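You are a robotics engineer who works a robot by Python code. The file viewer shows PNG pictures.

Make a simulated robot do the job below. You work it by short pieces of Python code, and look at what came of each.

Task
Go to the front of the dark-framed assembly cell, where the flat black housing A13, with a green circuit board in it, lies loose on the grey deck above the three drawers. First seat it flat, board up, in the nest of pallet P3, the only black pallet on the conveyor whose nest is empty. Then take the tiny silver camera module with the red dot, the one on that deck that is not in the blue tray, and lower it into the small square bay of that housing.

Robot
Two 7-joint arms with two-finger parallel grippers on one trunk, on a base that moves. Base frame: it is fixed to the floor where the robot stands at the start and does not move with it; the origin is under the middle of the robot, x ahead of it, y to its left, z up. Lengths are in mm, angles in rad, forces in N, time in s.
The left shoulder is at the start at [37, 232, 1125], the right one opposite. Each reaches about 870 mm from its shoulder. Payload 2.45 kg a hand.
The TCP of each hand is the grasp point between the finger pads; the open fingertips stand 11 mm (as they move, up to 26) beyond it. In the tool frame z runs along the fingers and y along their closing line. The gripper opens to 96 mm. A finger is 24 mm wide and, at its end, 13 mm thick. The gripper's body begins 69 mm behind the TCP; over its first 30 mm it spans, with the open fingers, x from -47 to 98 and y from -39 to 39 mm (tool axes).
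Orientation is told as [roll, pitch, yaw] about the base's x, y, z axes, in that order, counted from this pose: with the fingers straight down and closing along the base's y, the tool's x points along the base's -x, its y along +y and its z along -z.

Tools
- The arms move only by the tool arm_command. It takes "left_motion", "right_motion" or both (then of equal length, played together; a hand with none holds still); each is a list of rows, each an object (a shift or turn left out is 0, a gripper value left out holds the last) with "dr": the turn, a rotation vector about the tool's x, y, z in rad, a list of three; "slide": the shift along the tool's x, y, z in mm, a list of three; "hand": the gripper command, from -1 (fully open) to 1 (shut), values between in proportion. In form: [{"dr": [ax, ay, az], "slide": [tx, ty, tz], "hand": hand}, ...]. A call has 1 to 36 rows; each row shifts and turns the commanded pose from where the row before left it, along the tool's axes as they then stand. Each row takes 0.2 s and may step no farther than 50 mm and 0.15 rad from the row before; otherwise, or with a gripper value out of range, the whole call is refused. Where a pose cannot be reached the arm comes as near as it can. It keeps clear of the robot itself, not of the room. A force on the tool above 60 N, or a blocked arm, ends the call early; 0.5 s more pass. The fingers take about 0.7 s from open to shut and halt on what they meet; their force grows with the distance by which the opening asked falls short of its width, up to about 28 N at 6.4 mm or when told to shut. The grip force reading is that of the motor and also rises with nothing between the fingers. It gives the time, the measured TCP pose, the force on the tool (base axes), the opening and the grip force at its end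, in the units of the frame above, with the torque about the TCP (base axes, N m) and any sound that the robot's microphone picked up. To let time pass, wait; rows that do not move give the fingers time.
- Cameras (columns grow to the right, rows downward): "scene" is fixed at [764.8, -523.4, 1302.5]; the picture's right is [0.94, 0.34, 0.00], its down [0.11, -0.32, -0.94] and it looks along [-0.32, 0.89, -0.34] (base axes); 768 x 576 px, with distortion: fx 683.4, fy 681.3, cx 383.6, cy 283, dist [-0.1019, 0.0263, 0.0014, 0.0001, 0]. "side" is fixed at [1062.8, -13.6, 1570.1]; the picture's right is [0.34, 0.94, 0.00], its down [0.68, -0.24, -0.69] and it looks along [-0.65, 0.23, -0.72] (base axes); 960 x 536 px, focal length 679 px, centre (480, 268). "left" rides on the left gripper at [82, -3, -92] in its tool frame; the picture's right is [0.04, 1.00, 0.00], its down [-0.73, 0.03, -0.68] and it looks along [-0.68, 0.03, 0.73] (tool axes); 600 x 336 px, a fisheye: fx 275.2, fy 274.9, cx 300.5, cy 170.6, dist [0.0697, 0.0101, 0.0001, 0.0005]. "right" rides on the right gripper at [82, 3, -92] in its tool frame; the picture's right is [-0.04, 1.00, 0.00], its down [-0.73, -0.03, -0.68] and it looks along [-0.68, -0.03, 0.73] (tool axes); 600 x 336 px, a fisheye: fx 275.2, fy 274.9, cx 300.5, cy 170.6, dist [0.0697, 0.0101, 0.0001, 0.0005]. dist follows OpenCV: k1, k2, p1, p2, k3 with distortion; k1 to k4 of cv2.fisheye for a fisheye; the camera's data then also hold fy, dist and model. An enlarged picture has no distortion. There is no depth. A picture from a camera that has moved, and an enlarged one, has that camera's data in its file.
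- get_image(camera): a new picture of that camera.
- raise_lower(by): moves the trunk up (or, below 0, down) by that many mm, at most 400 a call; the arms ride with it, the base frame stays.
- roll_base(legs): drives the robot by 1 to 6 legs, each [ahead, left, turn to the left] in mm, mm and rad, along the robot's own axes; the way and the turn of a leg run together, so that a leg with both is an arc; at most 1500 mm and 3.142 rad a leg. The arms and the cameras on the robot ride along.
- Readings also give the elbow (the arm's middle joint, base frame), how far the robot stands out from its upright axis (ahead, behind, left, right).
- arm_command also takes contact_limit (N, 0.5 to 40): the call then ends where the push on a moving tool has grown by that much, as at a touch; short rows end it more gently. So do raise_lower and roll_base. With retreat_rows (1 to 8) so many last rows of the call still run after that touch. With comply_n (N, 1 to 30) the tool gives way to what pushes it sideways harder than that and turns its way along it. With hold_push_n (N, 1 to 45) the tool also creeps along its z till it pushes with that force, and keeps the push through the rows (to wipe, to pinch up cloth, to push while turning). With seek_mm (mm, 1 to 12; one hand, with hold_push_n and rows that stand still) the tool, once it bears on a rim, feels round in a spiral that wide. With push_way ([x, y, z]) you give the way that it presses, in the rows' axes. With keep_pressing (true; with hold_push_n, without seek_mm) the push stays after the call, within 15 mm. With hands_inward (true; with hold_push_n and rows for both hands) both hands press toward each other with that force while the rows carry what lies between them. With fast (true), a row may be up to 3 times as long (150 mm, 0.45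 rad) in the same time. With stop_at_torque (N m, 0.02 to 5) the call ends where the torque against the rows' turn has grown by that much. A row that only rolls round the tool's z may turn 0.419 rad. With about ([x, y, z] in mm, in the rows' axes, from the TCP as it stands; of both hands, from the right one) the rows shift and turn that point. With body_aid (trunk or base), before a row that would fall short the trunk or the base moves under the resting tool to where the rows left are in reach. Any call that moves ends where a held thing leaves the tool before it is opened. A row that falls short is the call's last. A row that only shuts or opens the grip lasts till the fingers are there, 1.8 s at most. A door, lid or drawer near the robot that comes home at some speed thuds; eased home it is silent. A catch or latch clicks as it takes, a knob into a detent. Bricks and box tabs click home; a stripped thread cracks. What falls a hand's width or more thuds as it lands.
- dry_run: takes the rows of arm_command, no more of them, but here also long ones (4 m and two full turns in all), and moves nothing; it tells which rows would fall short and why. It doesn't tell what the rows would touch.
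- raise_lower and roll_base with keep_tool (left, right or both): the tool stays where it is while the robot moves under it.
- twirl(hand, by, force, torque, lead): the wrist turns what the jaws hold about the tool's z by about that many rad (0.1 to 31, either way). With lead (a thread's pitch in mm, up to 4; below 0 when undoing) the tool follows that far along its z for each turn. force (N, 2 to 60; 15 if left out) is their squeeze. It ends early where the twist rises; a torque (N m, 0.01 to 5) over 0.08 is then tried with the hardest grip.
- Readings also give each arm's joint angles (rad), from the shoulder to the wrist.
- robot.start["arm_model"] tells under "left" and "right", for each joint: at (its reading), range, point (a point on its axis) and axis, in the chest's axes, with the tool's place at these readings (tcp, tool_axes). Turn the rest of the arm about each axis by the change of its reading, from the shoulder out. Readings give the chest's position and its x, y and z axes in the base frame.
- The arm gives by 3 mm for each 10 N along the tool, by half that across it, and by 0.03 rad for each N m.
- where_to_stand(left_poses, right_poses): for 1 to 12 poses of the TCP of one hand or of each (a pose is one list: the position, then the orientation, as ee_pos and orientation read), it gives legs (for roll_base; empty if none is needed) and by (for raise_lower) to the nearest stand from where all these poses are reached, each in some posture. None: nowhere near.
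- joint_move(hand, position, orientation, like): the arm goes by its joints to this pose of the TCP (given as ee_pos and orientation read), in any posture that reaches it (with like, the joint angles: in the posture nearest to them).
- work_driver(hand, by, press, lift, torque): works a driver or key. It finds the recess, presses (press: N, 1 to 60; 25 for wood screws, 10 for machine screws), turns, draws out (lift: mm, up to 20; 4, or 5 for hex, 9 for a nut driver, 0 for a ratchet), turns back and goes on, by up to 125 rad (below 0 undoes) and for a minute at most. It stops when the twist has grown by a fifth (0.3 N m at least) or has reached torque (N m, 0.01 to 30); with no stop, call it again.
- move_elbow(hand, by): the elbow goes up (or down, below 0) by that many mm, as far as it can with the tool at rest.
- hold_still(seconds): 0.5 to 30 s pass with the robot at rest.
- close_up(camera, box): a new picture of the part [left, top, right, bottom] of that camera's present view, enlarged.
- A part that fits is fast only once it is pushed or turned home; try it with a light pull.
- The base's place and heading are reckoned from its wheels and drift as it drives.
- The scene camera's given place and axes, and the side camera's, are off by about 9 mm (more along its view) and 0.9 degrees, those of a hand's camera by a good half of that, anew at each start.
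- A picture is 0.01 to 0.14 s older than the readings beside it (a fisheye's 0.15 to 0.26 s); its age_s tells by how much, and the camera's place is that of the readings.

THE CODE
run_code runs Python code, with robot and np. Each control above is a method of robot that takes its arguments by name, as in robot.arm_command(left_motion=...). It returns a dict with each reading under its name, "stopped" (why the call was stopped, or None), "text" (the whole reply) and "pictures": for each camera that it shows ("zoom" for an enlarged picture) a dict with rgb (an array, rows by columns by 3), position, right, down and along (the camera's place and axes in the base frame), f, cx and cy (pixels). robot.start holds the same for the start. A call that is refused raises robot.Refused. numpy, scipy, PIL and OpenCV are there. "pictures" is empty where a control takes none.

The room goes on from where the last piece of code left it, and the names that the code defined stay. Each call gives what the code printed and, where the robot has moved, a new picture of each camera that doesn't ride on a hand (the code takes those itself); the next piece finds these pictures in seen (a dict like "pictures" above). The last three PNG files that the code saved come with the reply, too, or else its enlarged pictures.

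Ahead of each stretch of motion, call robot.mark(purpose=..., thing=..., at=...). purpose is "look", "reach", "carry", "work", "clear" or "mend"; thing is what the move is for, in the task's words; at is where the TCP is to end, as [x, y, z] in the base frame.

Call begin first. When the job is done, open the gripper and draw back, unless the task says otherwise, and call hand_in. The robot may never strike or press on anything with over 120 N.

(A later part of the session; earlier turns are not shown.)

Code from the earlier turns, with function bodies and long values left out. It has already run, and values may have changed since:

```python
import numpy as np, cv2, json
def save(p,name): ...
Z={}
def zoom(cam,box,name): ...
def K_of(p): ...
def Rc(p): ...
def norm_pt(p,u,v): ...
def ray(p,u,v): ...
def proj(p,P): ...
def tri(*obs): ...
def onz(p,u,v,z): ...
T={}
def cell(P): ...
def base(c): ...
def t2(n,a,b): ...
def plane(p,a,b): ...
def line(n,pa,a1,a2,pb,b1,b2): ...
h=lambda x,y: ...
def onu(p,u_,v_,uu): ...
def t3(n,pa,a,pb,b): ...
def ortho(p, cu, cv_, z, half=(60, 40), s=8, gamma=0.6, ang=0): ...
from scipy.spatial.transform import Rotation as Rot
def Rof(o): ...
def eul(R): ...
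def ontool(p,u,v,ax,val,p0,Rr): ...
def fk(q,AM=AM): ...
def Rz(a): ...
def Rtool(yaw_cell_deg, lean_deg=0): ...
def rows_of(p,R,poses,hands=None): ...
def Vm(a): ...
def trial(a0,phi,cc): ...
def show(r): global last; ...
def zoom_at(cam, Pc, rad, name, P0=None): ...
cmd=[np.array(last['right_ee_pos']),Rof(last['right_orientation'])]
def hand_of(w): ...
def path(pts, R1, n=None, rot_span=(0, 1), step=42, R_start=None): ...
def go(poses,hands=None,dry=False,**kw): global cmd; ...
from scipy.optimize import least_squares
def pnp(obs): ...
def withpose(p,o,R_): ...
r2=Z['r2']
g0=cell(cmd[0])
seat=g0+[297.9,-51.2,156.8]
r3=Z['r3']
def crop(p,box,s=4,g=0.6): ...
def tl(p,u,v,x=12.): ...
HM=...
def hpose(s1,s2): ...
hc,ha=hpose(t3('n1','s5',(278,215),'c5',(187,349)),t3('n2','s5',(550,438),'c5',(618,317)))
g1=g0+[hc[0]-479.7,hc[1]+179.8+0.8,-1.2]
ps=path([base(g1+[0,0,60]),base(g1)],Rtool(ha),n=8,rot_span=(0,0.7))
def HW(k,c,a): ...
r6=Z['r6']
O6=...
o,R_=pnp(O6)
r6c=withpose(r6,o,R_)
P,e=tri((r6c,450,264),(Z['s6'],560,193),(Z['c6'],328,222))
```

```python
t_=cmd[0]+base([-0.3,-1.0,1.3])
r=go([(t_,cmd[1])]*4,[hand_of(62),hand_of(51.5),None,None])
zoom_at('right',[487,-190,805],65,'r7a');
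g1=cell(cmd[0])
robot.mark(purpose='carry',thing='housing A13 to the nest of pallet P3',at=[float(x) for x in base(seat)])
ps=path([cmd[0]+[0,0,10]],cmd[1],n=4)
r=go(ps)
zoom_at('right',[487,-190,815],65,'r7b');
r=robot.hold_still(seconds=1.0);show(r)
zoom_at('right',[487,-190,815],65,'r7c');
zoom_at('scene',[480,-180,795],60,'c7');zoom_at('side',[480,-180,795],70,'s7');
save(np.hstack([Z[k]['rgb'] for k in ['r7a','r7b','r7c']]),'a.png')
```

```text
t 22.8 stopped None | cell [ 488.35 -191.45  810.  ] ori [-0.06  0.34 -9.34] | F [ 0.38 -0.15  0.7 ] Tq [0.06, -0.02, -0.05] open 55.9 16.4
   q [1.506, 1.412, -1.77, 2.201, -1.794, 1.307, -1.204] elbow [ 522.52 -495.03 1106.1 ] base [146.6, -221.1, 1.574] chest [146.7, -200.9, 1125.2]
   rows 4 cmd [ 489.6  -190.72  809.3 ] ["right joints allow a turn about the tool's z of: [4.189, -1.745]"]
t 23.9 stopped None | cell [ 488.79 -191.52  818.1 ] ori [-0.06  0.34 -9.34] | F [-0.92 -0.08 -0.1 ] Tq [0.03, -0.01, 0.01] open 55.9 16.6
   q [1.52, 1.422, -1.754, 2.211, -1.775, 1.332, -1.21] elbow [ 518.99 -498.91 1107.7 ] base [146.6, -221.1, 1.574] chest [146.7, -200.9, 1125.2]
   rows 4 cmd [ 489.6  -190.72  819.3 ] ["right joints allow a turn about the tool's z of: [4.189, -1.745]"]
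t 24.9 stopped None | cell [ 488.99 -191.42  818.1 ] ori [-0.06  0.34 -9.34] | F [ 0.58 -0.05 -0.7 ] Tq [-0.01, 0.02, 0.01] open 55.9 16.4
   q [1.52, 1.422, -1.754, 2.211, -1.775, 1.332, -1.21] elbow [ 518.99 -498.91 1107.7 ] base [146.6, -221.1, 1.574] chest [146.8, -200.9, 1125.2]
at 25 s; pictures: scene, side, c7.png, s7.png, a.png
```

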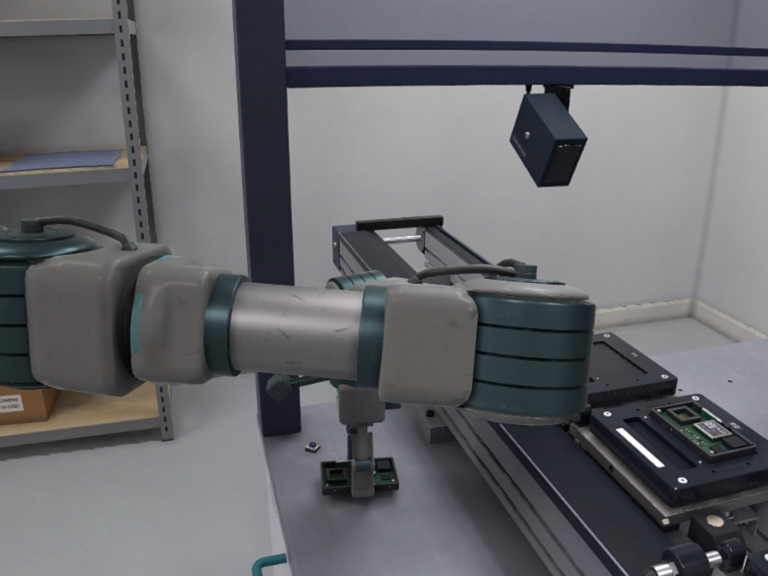

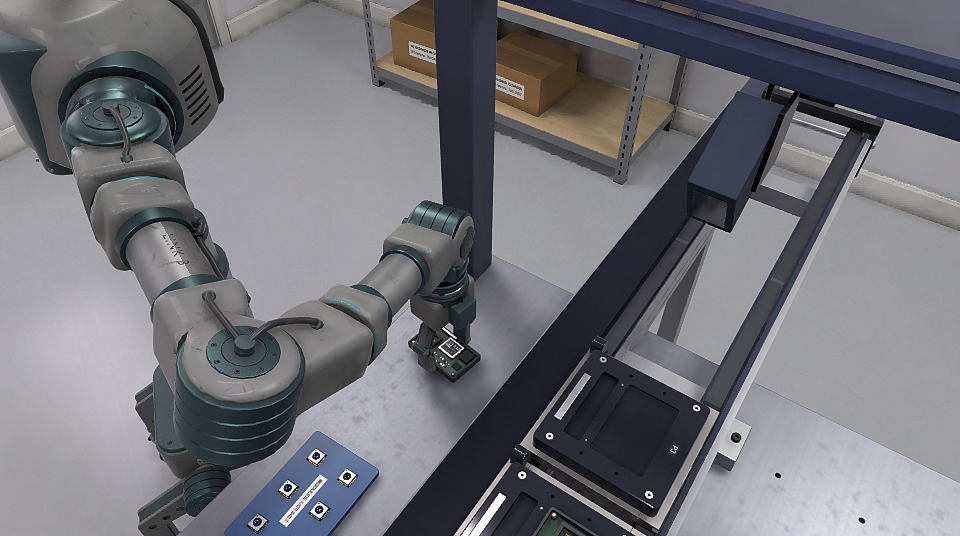

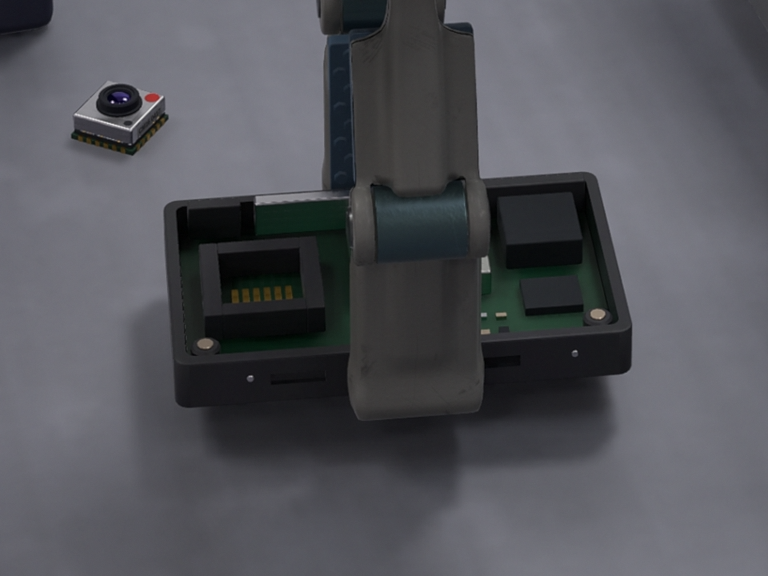

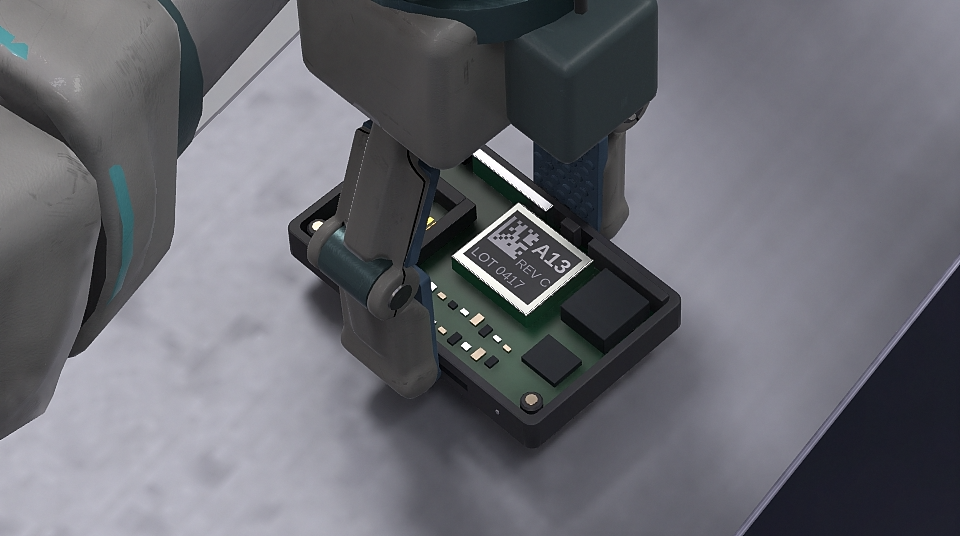

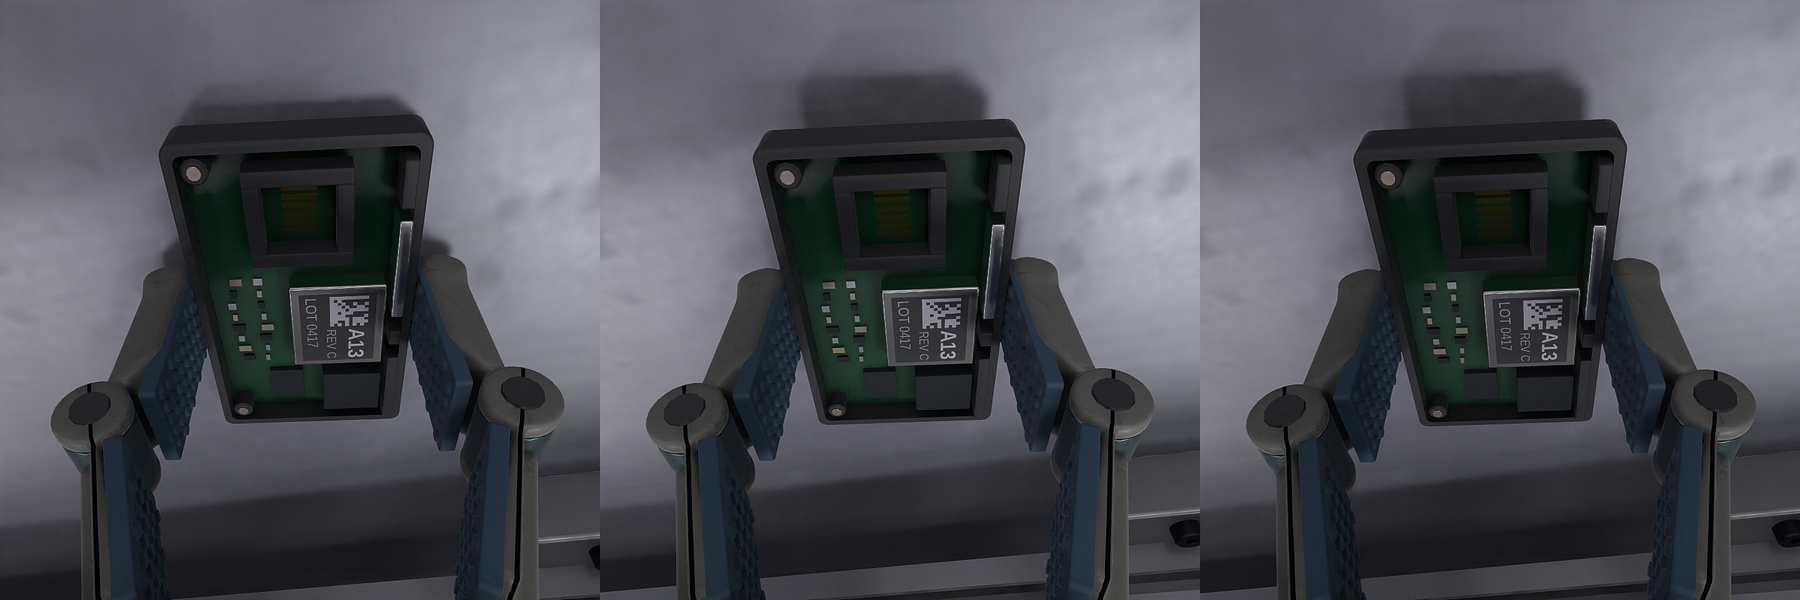

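```python
hc7,ha7=hpose(t3('n1','s7',(317.5,226),'c7',(205,343)),t3('n2','s7',(531,399),'c7',(597.5,314)))
off=cell(cmd[0])-hc7;print(off)
seat=np.array([777.6,-231,935.3])+off
c0=cell(cmd[0])
ps=path([base([c0[0],c0[1],1000]),base([630,-215,1000]),base([seat[0],seat[1],998]),base(seat+[0,0,16])],Rtool(-90),n=24,rot_span=(0.15,0.9))
r=go(ps)
zoom_at('side',[777,-231,950],70,'s8');zoom_at('scene',[777,-231,950],65,'c8');zoom_at('right',cell(cmd[0])+[0,0,-10],75,'r8');
```

```text
n1 [470.29  97.48 799.13] [ 438.79 -195.27  799.13] [0.6, 0.6]
n2 [541.73 133.29 799.28] [ 517.71 -207.88  799.28] [0.4, 0.4]
housing [ 481.64 -180.52  788.67] -9.087046482414257 dz ends -0.13553740688178095 len 79.91684634732066
[  7.96 -10.19  30.63]
t 30.5 stopped None | cell [ 785.57 -242.23  981.2 ] ori [ -0.34  -0.17 -89.84] | F [ 0.19 -0.26  0.5 ] Tq [-0.01, 0.0, 0.03] open 55.9 17.1
   q [1.789, 1.244, -1.56, 1.063, -1.599, 1.717, -0.805] elbow [ 538.23 -442.66 1146.3 ] base [146.6, -221.1, 1.574] chest [147.2, -201.4, 1127.6]
   rows 24 cmd [ 785.56 -241.19  981.93] ["right joints allow a turn about the tool's z of: [3.665, -2.094]"]
at 31 s; pictures: scene, side, s8.png, c8.png, r8.png
```

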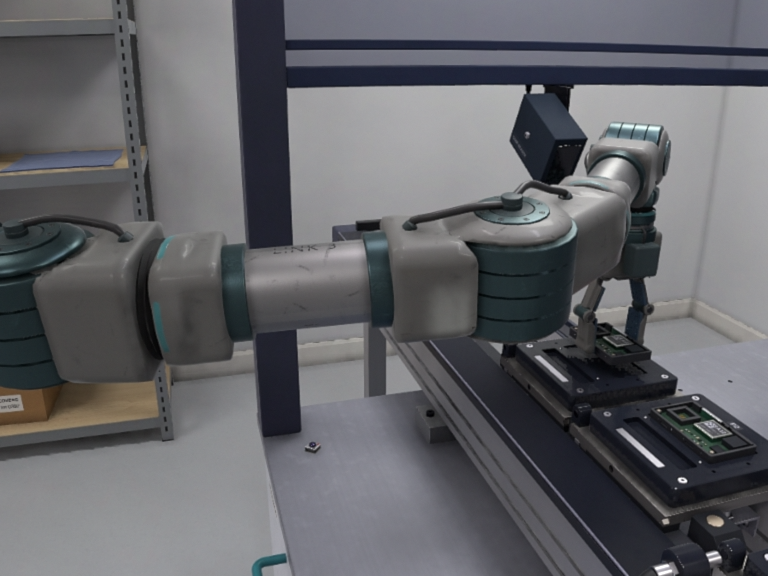

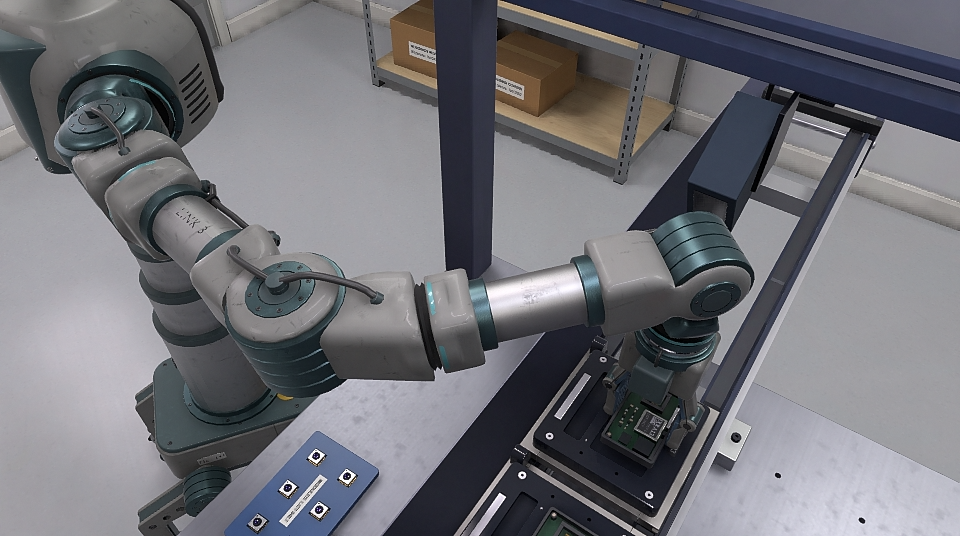

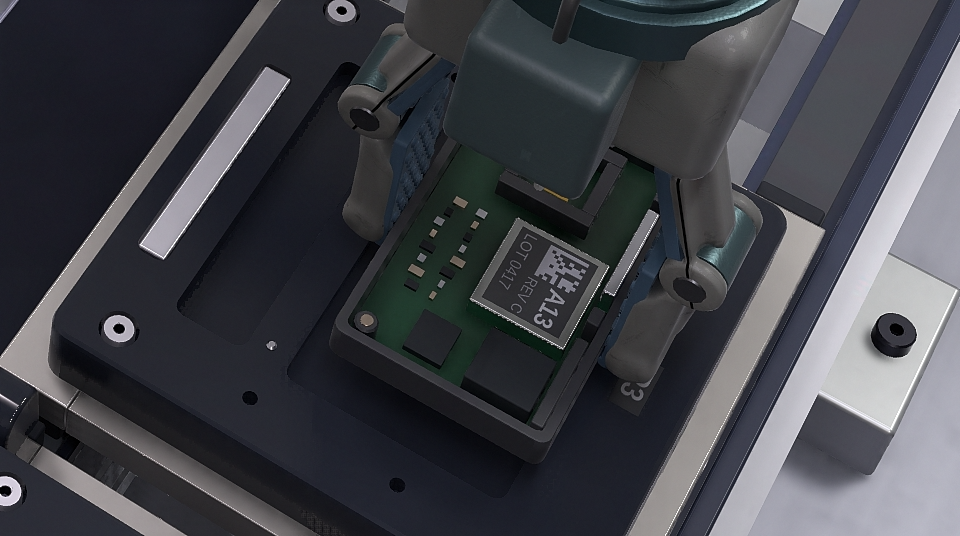

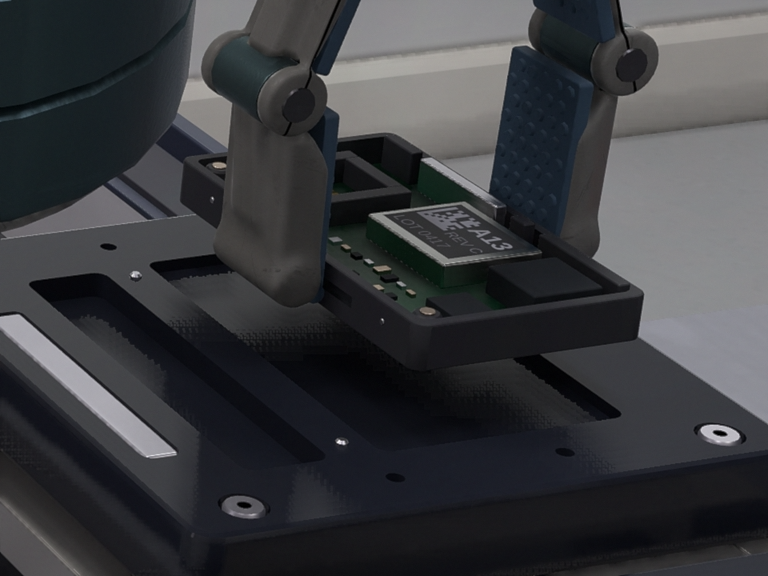

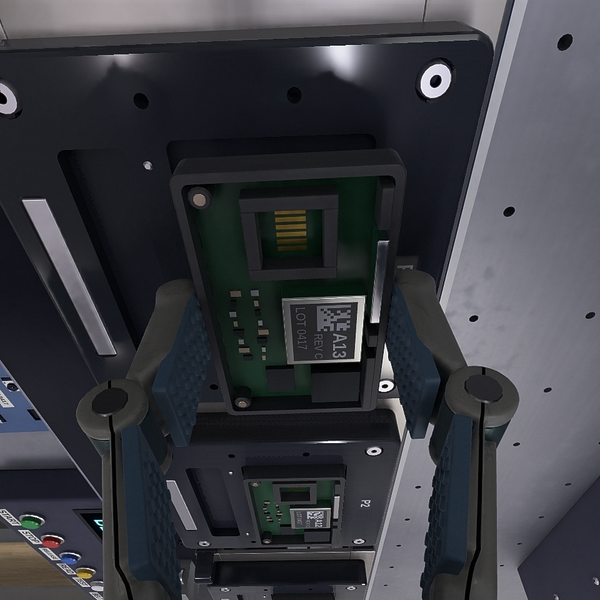

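```python
def fitpose(obs,model,c0,a0):
    # obs: (pic,key,u,v); pose in cell axes
    def f(x):
        R=Rot.from_rotvec([x[3],x[4],0]).as_matrix()@Rz(x[5]);res=[]
        for pic,k,u,v in obs:
            P=base(x[:3]+R@model[k]);o,d=ray(pic,u,v);res+=list(np.cross(P-o,d))
        return np.array(res)
    s=least_squares(f,np.r_[c0,0,0,np.radians(a0)],x_scale=[1,1,1,.02,.02,.02])
    print('pose',s.x[:3],'tilt u,v / yaw deg',np.degrees(s.x[3:]),'rms mm',round(float(np.sqrt(np.mean(s.fun**2))),2));return s.x
s8,c8,r8=Z['s8'],Z['c8'],Z['r8']
ob=[(s8,'h_screw2',366.5,320),(s8,'sh_BL',521,218),(s8,'sh_TL',610,264),(s8,'sh_TR',561,349),(s8,'sh_BR',470,299),
    (c8,'h_screw2',427.5,311.5),(c8,'h_screw1',218.5,166),(c8,'sh_BL',368,215),(c8,'sh_TL',465,202),(c8,'sh_TR',542,250),(c8,'sh_BR',443,265)]
x8=fitpose(ob,HM,[777,-231,951],-90)
t3('hole1','s_p',(509,119.5),'c_p',(248,183));t3('hole2','s_p',(596,164.5),'c_p',(352.5,169.5));t3('hole3','s_p',(471,374),'c_p',(560,323));t3('hole4','s_p',(379,319.5),'c_p',(444,341))
o,R_=pnp([(r8,436,78,T['p_s2']),(r8,2,97,T['p_s1']),(r8,147.5,165.5,T['p_pin1']),(r8,385.5,386,T['p_s3']),(r8,141,100.5,T['hole1']),(r8,294,95,T['hole2'])])
r8c=withpose(r8,o,R_)
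ob2=[(r8c,k,*q) for k,q in dict(h_screw1=(199,200),h_screw2=(242.5,404),sh_TL=(367,295),sh_TR=(361,363),sh_BR=(286,364),sh_BL=(282,298),bay_o_TL=(338,195),bay_o_TR=(335,277),bay_o_BR=(248,280),bay_o_BL=(240,198)).items()]
fitpose(ob2,HM,[777,-231,951],-90)
```

```text
pose [ 782.61 -228.41  953.18] tilt u,v / yaw deg [ -0.09  -0.11 -89.27] rms mm 0.19
hole1 [705.36 293.92 937.97] [ 744.32 -172.92  937.97] [0.5, 0.5]
hole2 [738.1  317.39 938.05] [ 784.61 -172.97  938.05] [0.4, 0.4]
hole3 [805.7  223.26 937.96] [ 784.58 -288.86  937.96] [0.1, 0.1]
hole4 [772.9  200.03 937.67] [ 744.38 -288.58  937.67] [0.2, 0.2]
pnp shift(cell) [ -0.99  14.92 -12.23] rot deg(cell) [-0.02  0.21 -0.12] rms 0.5357158378929503
pose [ 782.41 -228.92  953.13] tilt u,v / yaw deg [ -0.04   0.07 -89.45] rms mm 0.29
at 31 s; pictures: none, as the robot has not moved
```

```python
ps=path([cmd[0]+base([-4.9,-2.3,-11.5])],Rtool(-90.7),n=3)
r=go(ps)
zoom_at('side',[777,-231,950],70,'s9');zoom_at('scene',[777,-231,950],65,'c9');zoom_at('right',cell(cmd[0])+[0,0,-10],75,'r9');
```

```text
t 31.6 stopped None | cell [ 778.42 -242.76  969.8 ] ori [ -0.46  -0.11 -90.25] | F [-0.62 -0.17  0.  ] Tq [0.0, -0.02, 0.02] open 55.9 16.7
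   q [1.766, 1.269, -1.562, 1.11, -1.59, 1.695, -0.771] elbow [ 534.4 -447.3 1143.3] base [146.6, -221.1, 1.574] chest [147.2, -201.5, 1127.6]
   rows 3 cmd [ 780.66 -243.49  970.43] ["right joints allow a turn about the tool's z of: [3.665, -2.094]"]
at 32 s; pictures: scene, side, s9.png, c9.png, r9.png
```

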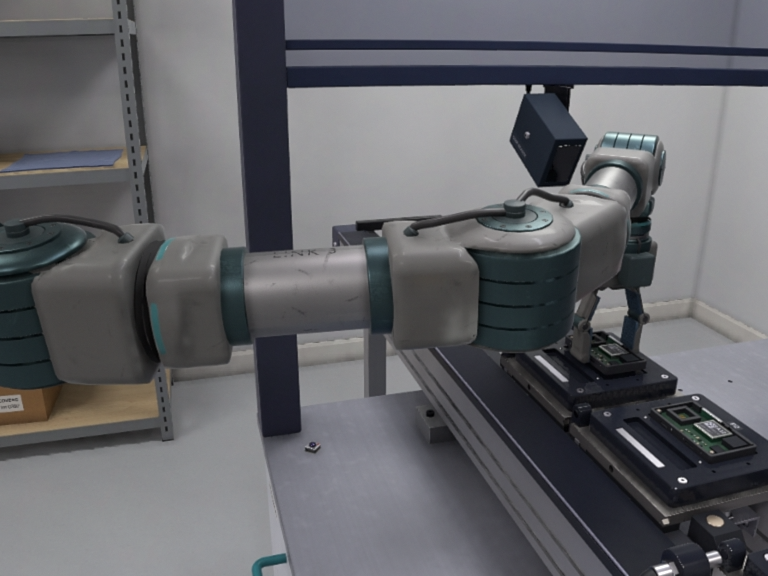

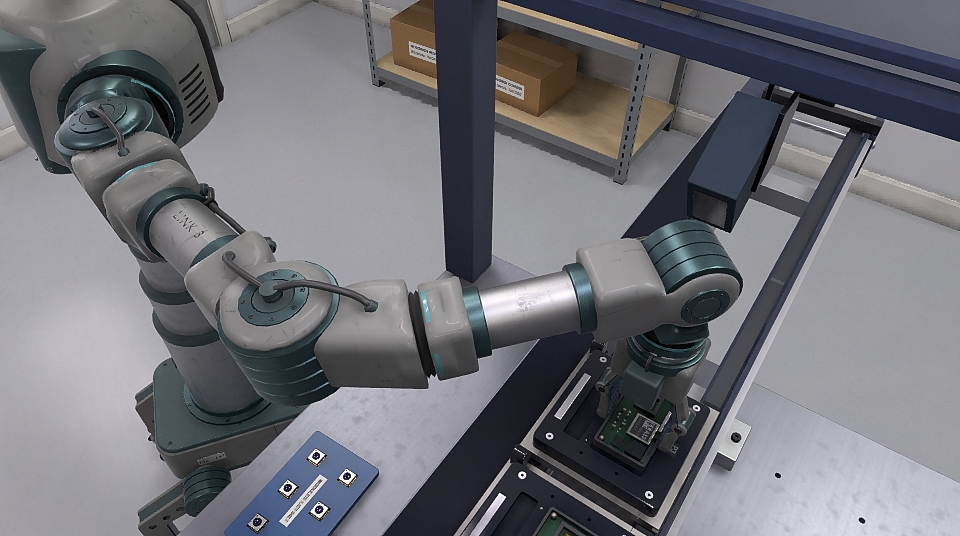

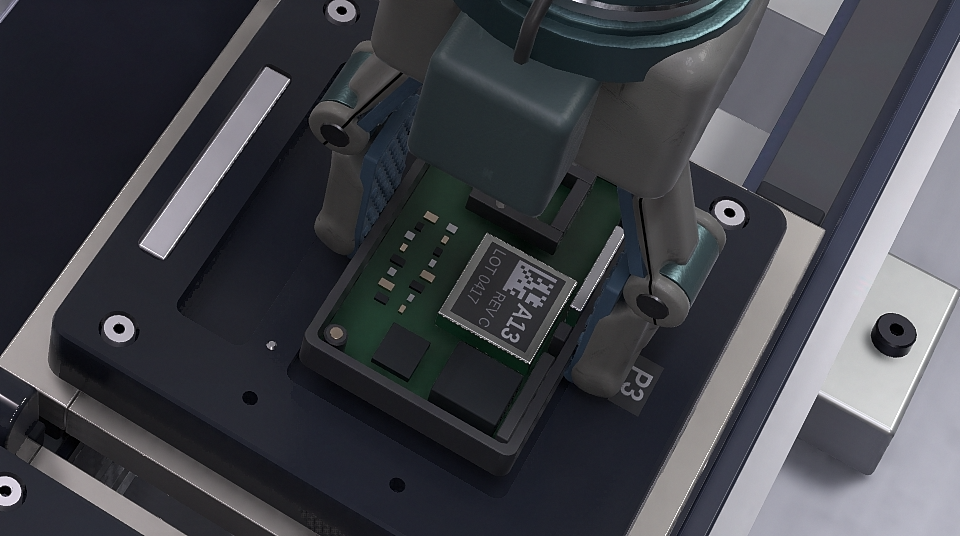

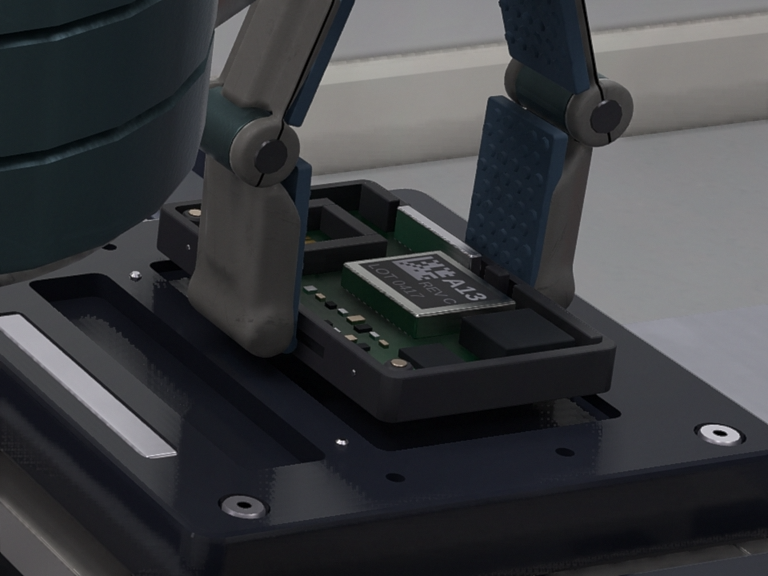

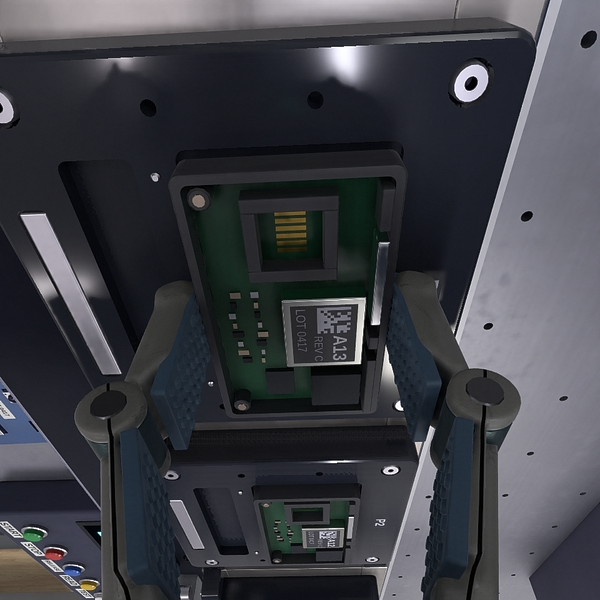

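```python
s9,c9=Z['s9'],Z['c9']
ob=[(s9,'h_screw2',336.5,333.5),(s9,'sh_BL',490,233),(s9,'sh_TL',578,280),(s9,'sh_TR',529,363),(s9,'sh_BR',439,313),
    (c9,'h_screw2',399.5,363),(c9,'h_screw1',194.5,213),(c9,'sh_BL',343,264),(c9,'sh_TL',439,252),(c9,'sh_TR',515,303),(c9,'sh_BR',416,316)]
x9=fitpose(ob,HM,[777,-231,941],-90)
```

```text
pose [ 776.68 -229.41  942.26] tilt u,v / yaw deg [  0.01   0.63 -89.43] rms mm 0.14
at 32 s; pictures: none, as the robot has not moved
```

```python
def track(pa,pb,q,hw=30):
    A=cv2.cvtColor(pa['rgb'],cv2.COLOR_RGB2GRAY);B=cv2.cvtColor(pb['rgb'],cv2.COLOR_RGB2GRAY)
    x,y=int(round(q[0])),int(round(q[1]));t=A[y-hw:y+hw+1,x-hw:x+hw+1]
    m=cv2.matchTemplate(B,t,cv2.TM_CCOEFF_NORMED);_,v,_,(j,i)=cv2.minMaxLoc(m)
    sub=lambda a,b,c:0.5*(a-c)/(a-2*b+c)
    return np.array([j+hw+sub(*m[i,j-1:j+2])+q[0]-x,i+hw+sub(*m[i-1:i+2,j])+q[1]-y]),v
def shift(sa,ca,sb,cb,Pc,hw=(35,22)):
    P=base(Pc);qs=proj(sa,P)[0];qc=proj(ca,P)[0]
    a,v1=track(sa,sb,qs,hw[0]);b_,v2=track(ca,cb,qc,hw[1]);Q,e=tri((sb,*a),(cb,*b_))
    print('match',round(v1,2),round(v2,2),e);return cell(Q-P)
lab=x9[:3]+Rz(x9[5])@[6,9.3,9.7]
r=go(path([cmd[0]+base([0.6,-1.7,-2.8])],Rtool(-91.1),n=2))
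zoom_at('side',[777,-231,950],70,'s10');zoom_at('scene',[777,-231,950],65,'c10');zoom_at('right',cell(cmd[0])+[0,0,-10],75,'r10');
print(x9[:3]+shift(s9,c9,Z['s10'],Z['c10'],lab))
```

```text
t 32.3 stopped None | cell [ 780.55 -245.27  967.5 ] ori [  0.17  -0.23 -90.76] | F [ 0.43 -0.43 -0.4 ] Tq [0.01, 0.02, 0.02] open 55.9 17.1
   q [1.761, 1.274, -1.564, 1.119, -1.595, 1.686, -0.761] elbow [ 535.12 -449.05 1140.9 ] base [146.6, -221.1, 1.574] chest [147.2, -201.4, 1127.6]
   rows 2 cmd [ 781.26 -245.19  967.63] ["right joints allow a turn about the tool's z of: [3.665, -2.094]"]
match 0.96 0.95 [0.0, 0.0]
[ 777.14 -231.54  939.1 ]
at 32 s; pictures: scene, side, s10.png, c10.png, r10.png
```

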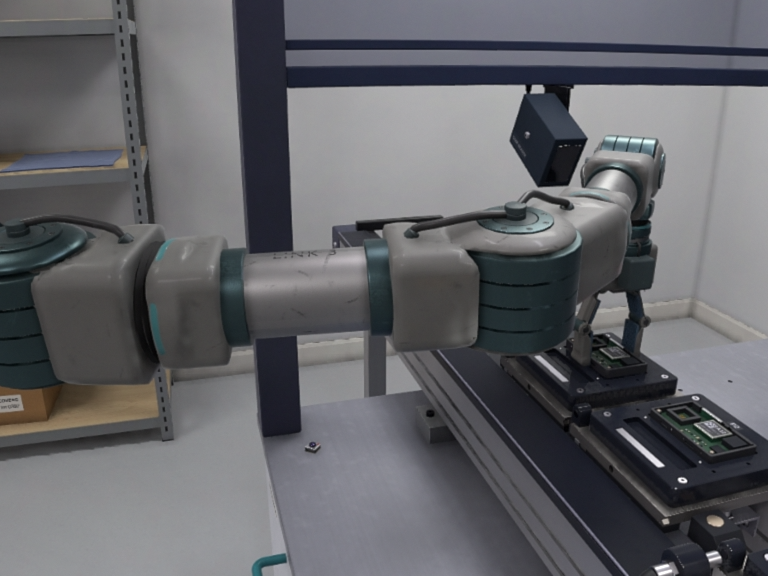

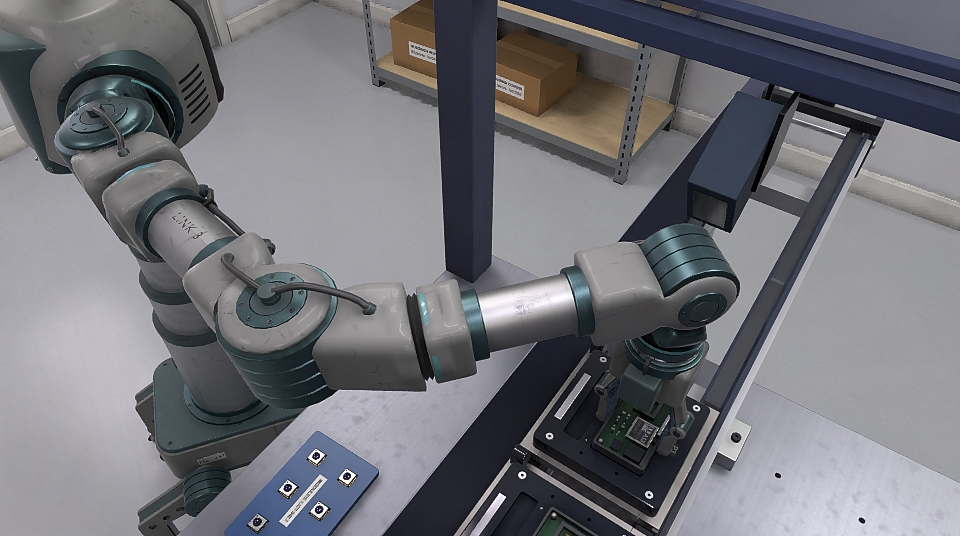

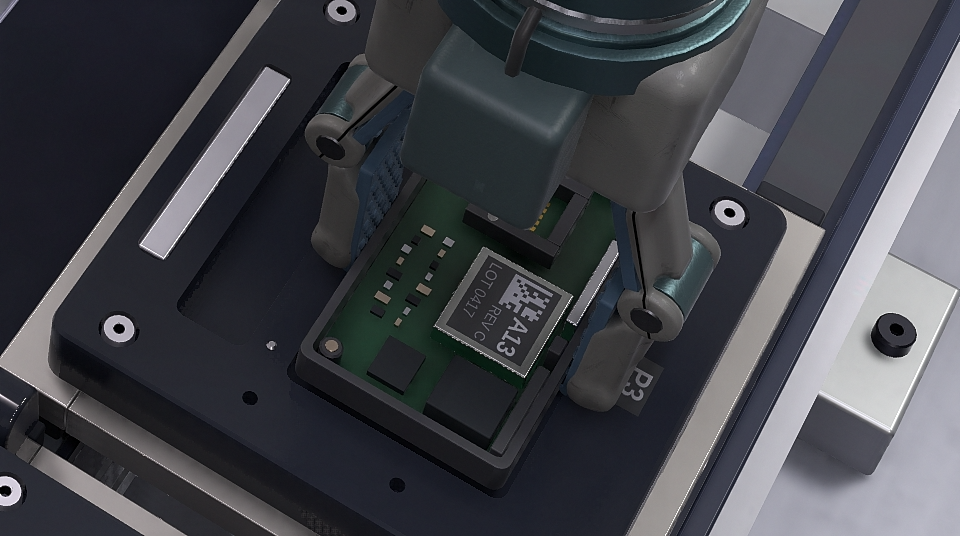

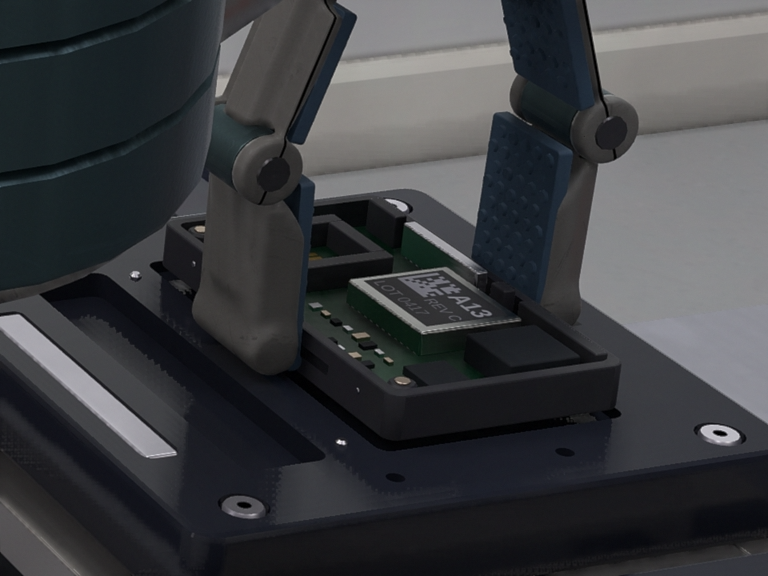

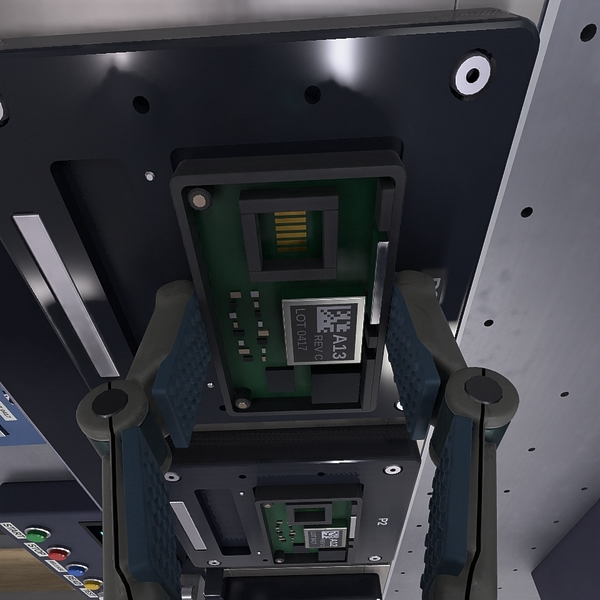

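```python
ps=[(cmd[0]+base([0.2,0.3,-5.0])*(i+1)/6,cmd[1]) for i in range(6)]
r=go(ps,contact_limit=3.0)
zoom_at('side',[777,-231,950],70,'s11');zoom_at('scene',[777,-231,950],65,'c11');zoom_at('right',cell(cmd[0])+[0,0,-10],75,'r11');
print(x9[:3]+shift(s9,c9,Z['s11'],Z['c11'],lab))
```

```text
t 33.7 stopped stopped in row 4 (right hand): the force on the tool changed by as much as was asked; the commanded pose now lies on the row's line, as far along as the tool got | cell [ 780.52 -245.5   965.  ] ori [  0.17  -0.23 -90.76] | F [ 0.3   0.77 -0.2 ] Tq [0.03, 0.04, 0.0] open 55.9 17.1
   q [1.756, 1.276, -1.564, 1.119, -1.593, 1.681, -0.763] elbow [ 533.96 -452.89 1141.1 ] base [146.6, -221.1, 1.574] chest [147.0, -201.5, 1127.6]
   rows 6 cmd [ 780.52 -245.5   965.  ] ["right joints allow a turn about the tool's z of: [3.665, -2.094]", "stopped in row 4 (right hand): the force on the tool changed by as much as was asked; the commanded pose now lies on the row's line, as far along as the tool got"]
match 0.95 0.96 [0.1, 0.1]
[ 777.23 -231.47  937.02]
at 34 s; pictures: scene, side, s11.png, c11.png, r11.png
```

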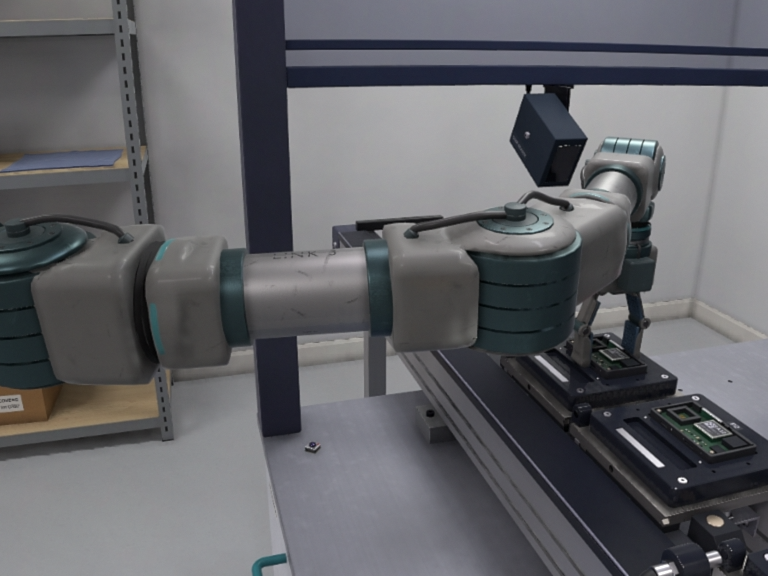

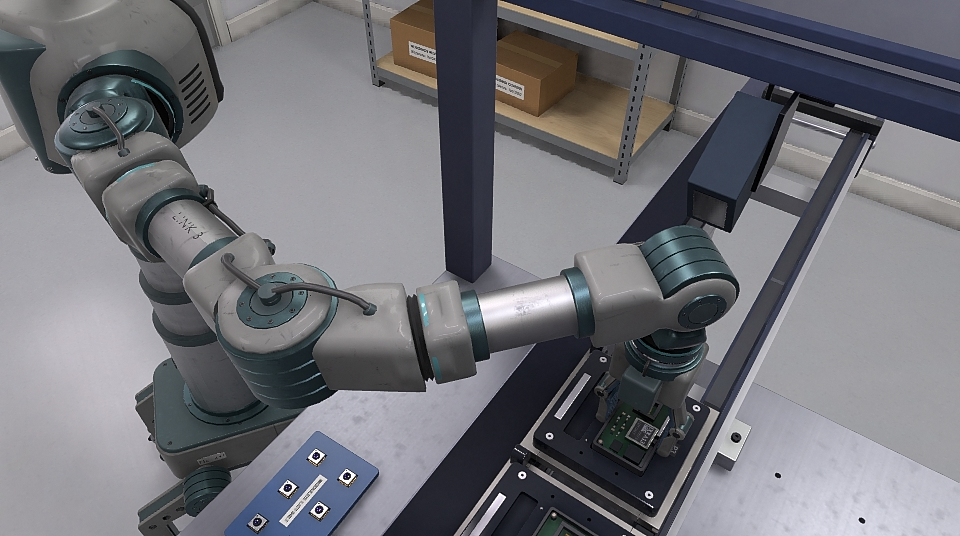

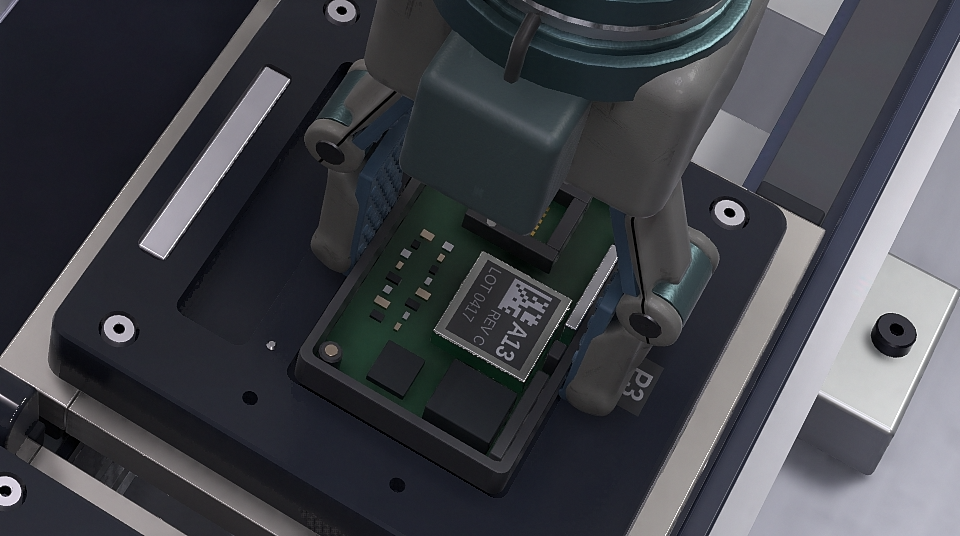

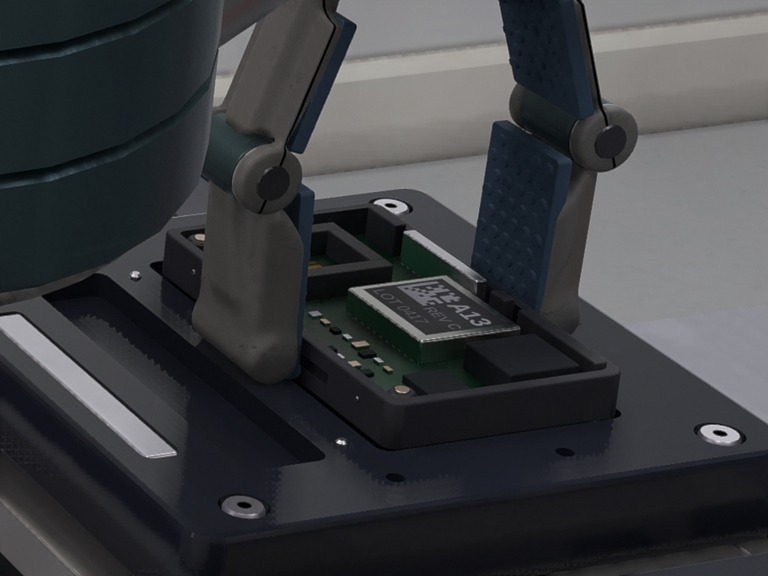

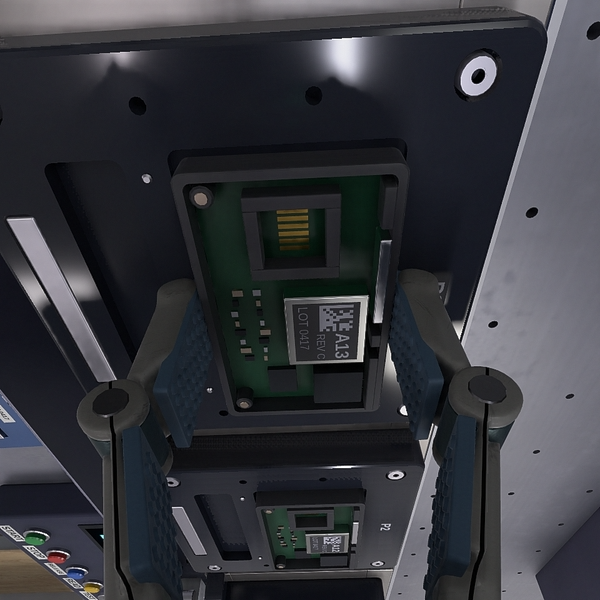

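```python
robot.mark(purpose='clear',thing='housing A13',at=[float(x) for x in cmd[0]+[0,0,30]])
r=go([(cmd[0],cmd[1])]*2,[hand_of(59),hand_of(68)])
zoom_at('side',[777,-231,950],70,'s12');zoom_at('scene',[777,-231,950],65,'c12');zoom_at('right',cell(cmd[0])+[0,0,-10],75,'r12');
print(x9[:3]+shift(s9,c9,Z['s12'],Z['c12'],lab))
```

```text
t 34.5 stopped None | cell [ 780.25 -245.18  964.7 ] ori [  0.06  -0.23 -90.76] | F [-0.27 -0.55 -0.2 ] Tq [0.02, -0.01, -0.01] open 67.7 0.1
   q [1.754, 1.274, -1.562, 1.117, -1.593, 1.682, -0.763] elbow [ 538.58 -449.2  1141.6 ] base [146.6, -221.1, 1.574] chest [147.1, -201.5, 1127.6]
   rows 2 cmd [ 780.52 -245.5   965.  ] ["right joints allow a turn about the tool's z of: [3.665, -2.094]"]
match 0.96 0.93 [0.1, 0.1]
[ 776.59 -231.59  934.76]
at 34 s; pictures: scene, side, s12.png, c12.png, r12.png
```

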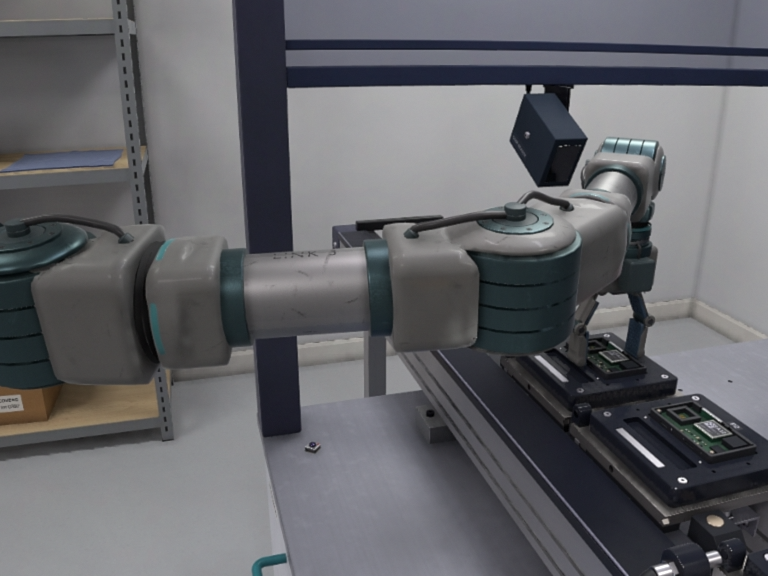

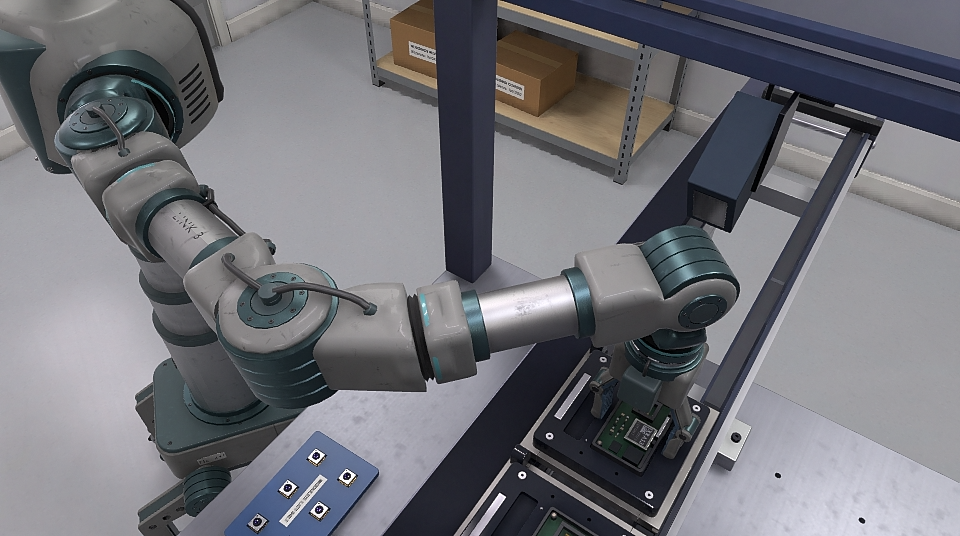

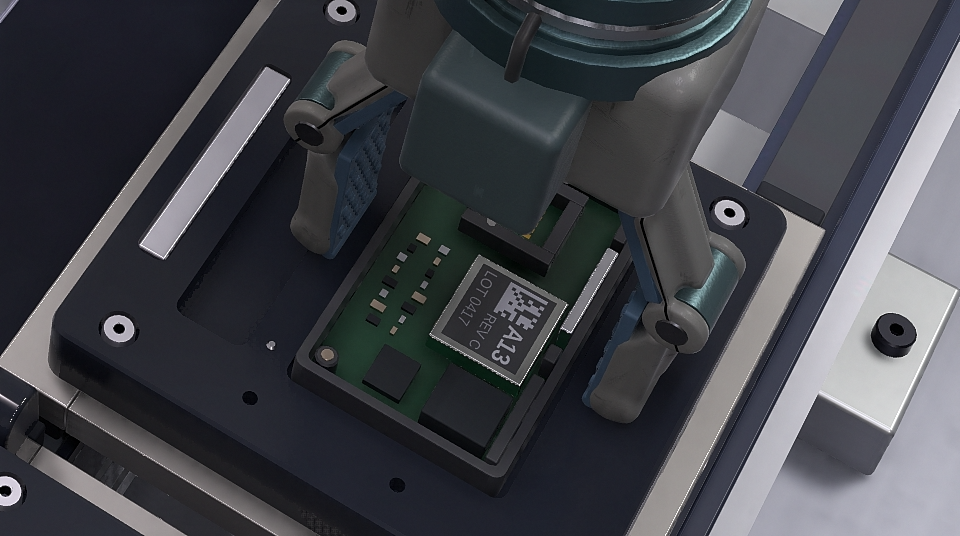

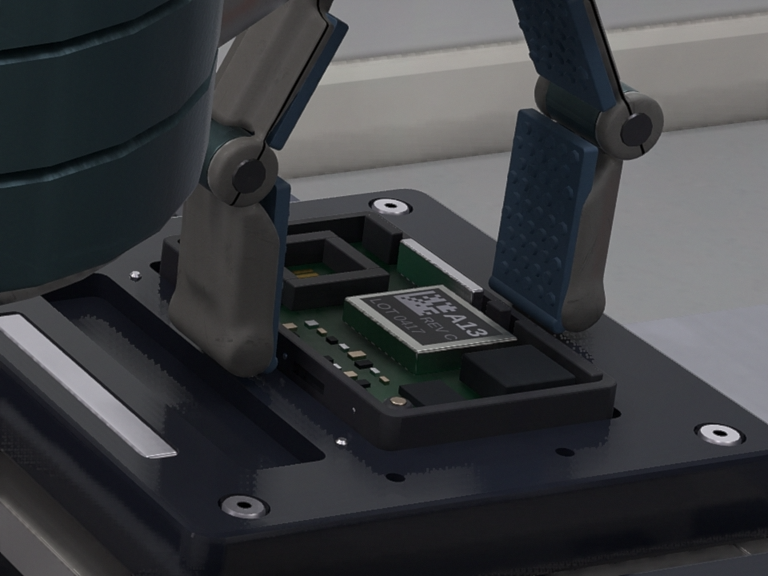

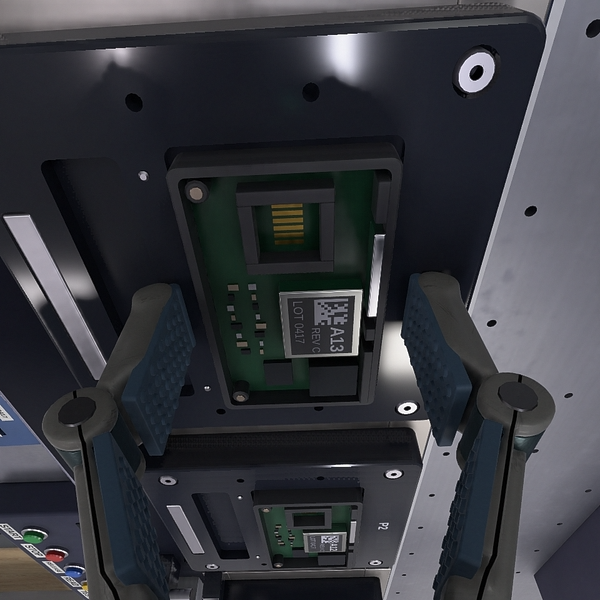

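```python
zoom_at('side',[420,-45,800],70,'s_post');zoom_at('scene',[420,-45,800],70,'c_post')
a=ortho(Z['s_post'],420,-50,778.5,(55,55),7);b_=ortho(Z['c_post'],420,-50,778.5,(55,55),7)
save(np.hstack([a,b_]),'a.png')
```

```text
at 34 s; pictures: s_post.png, c_post.png, a.png
```

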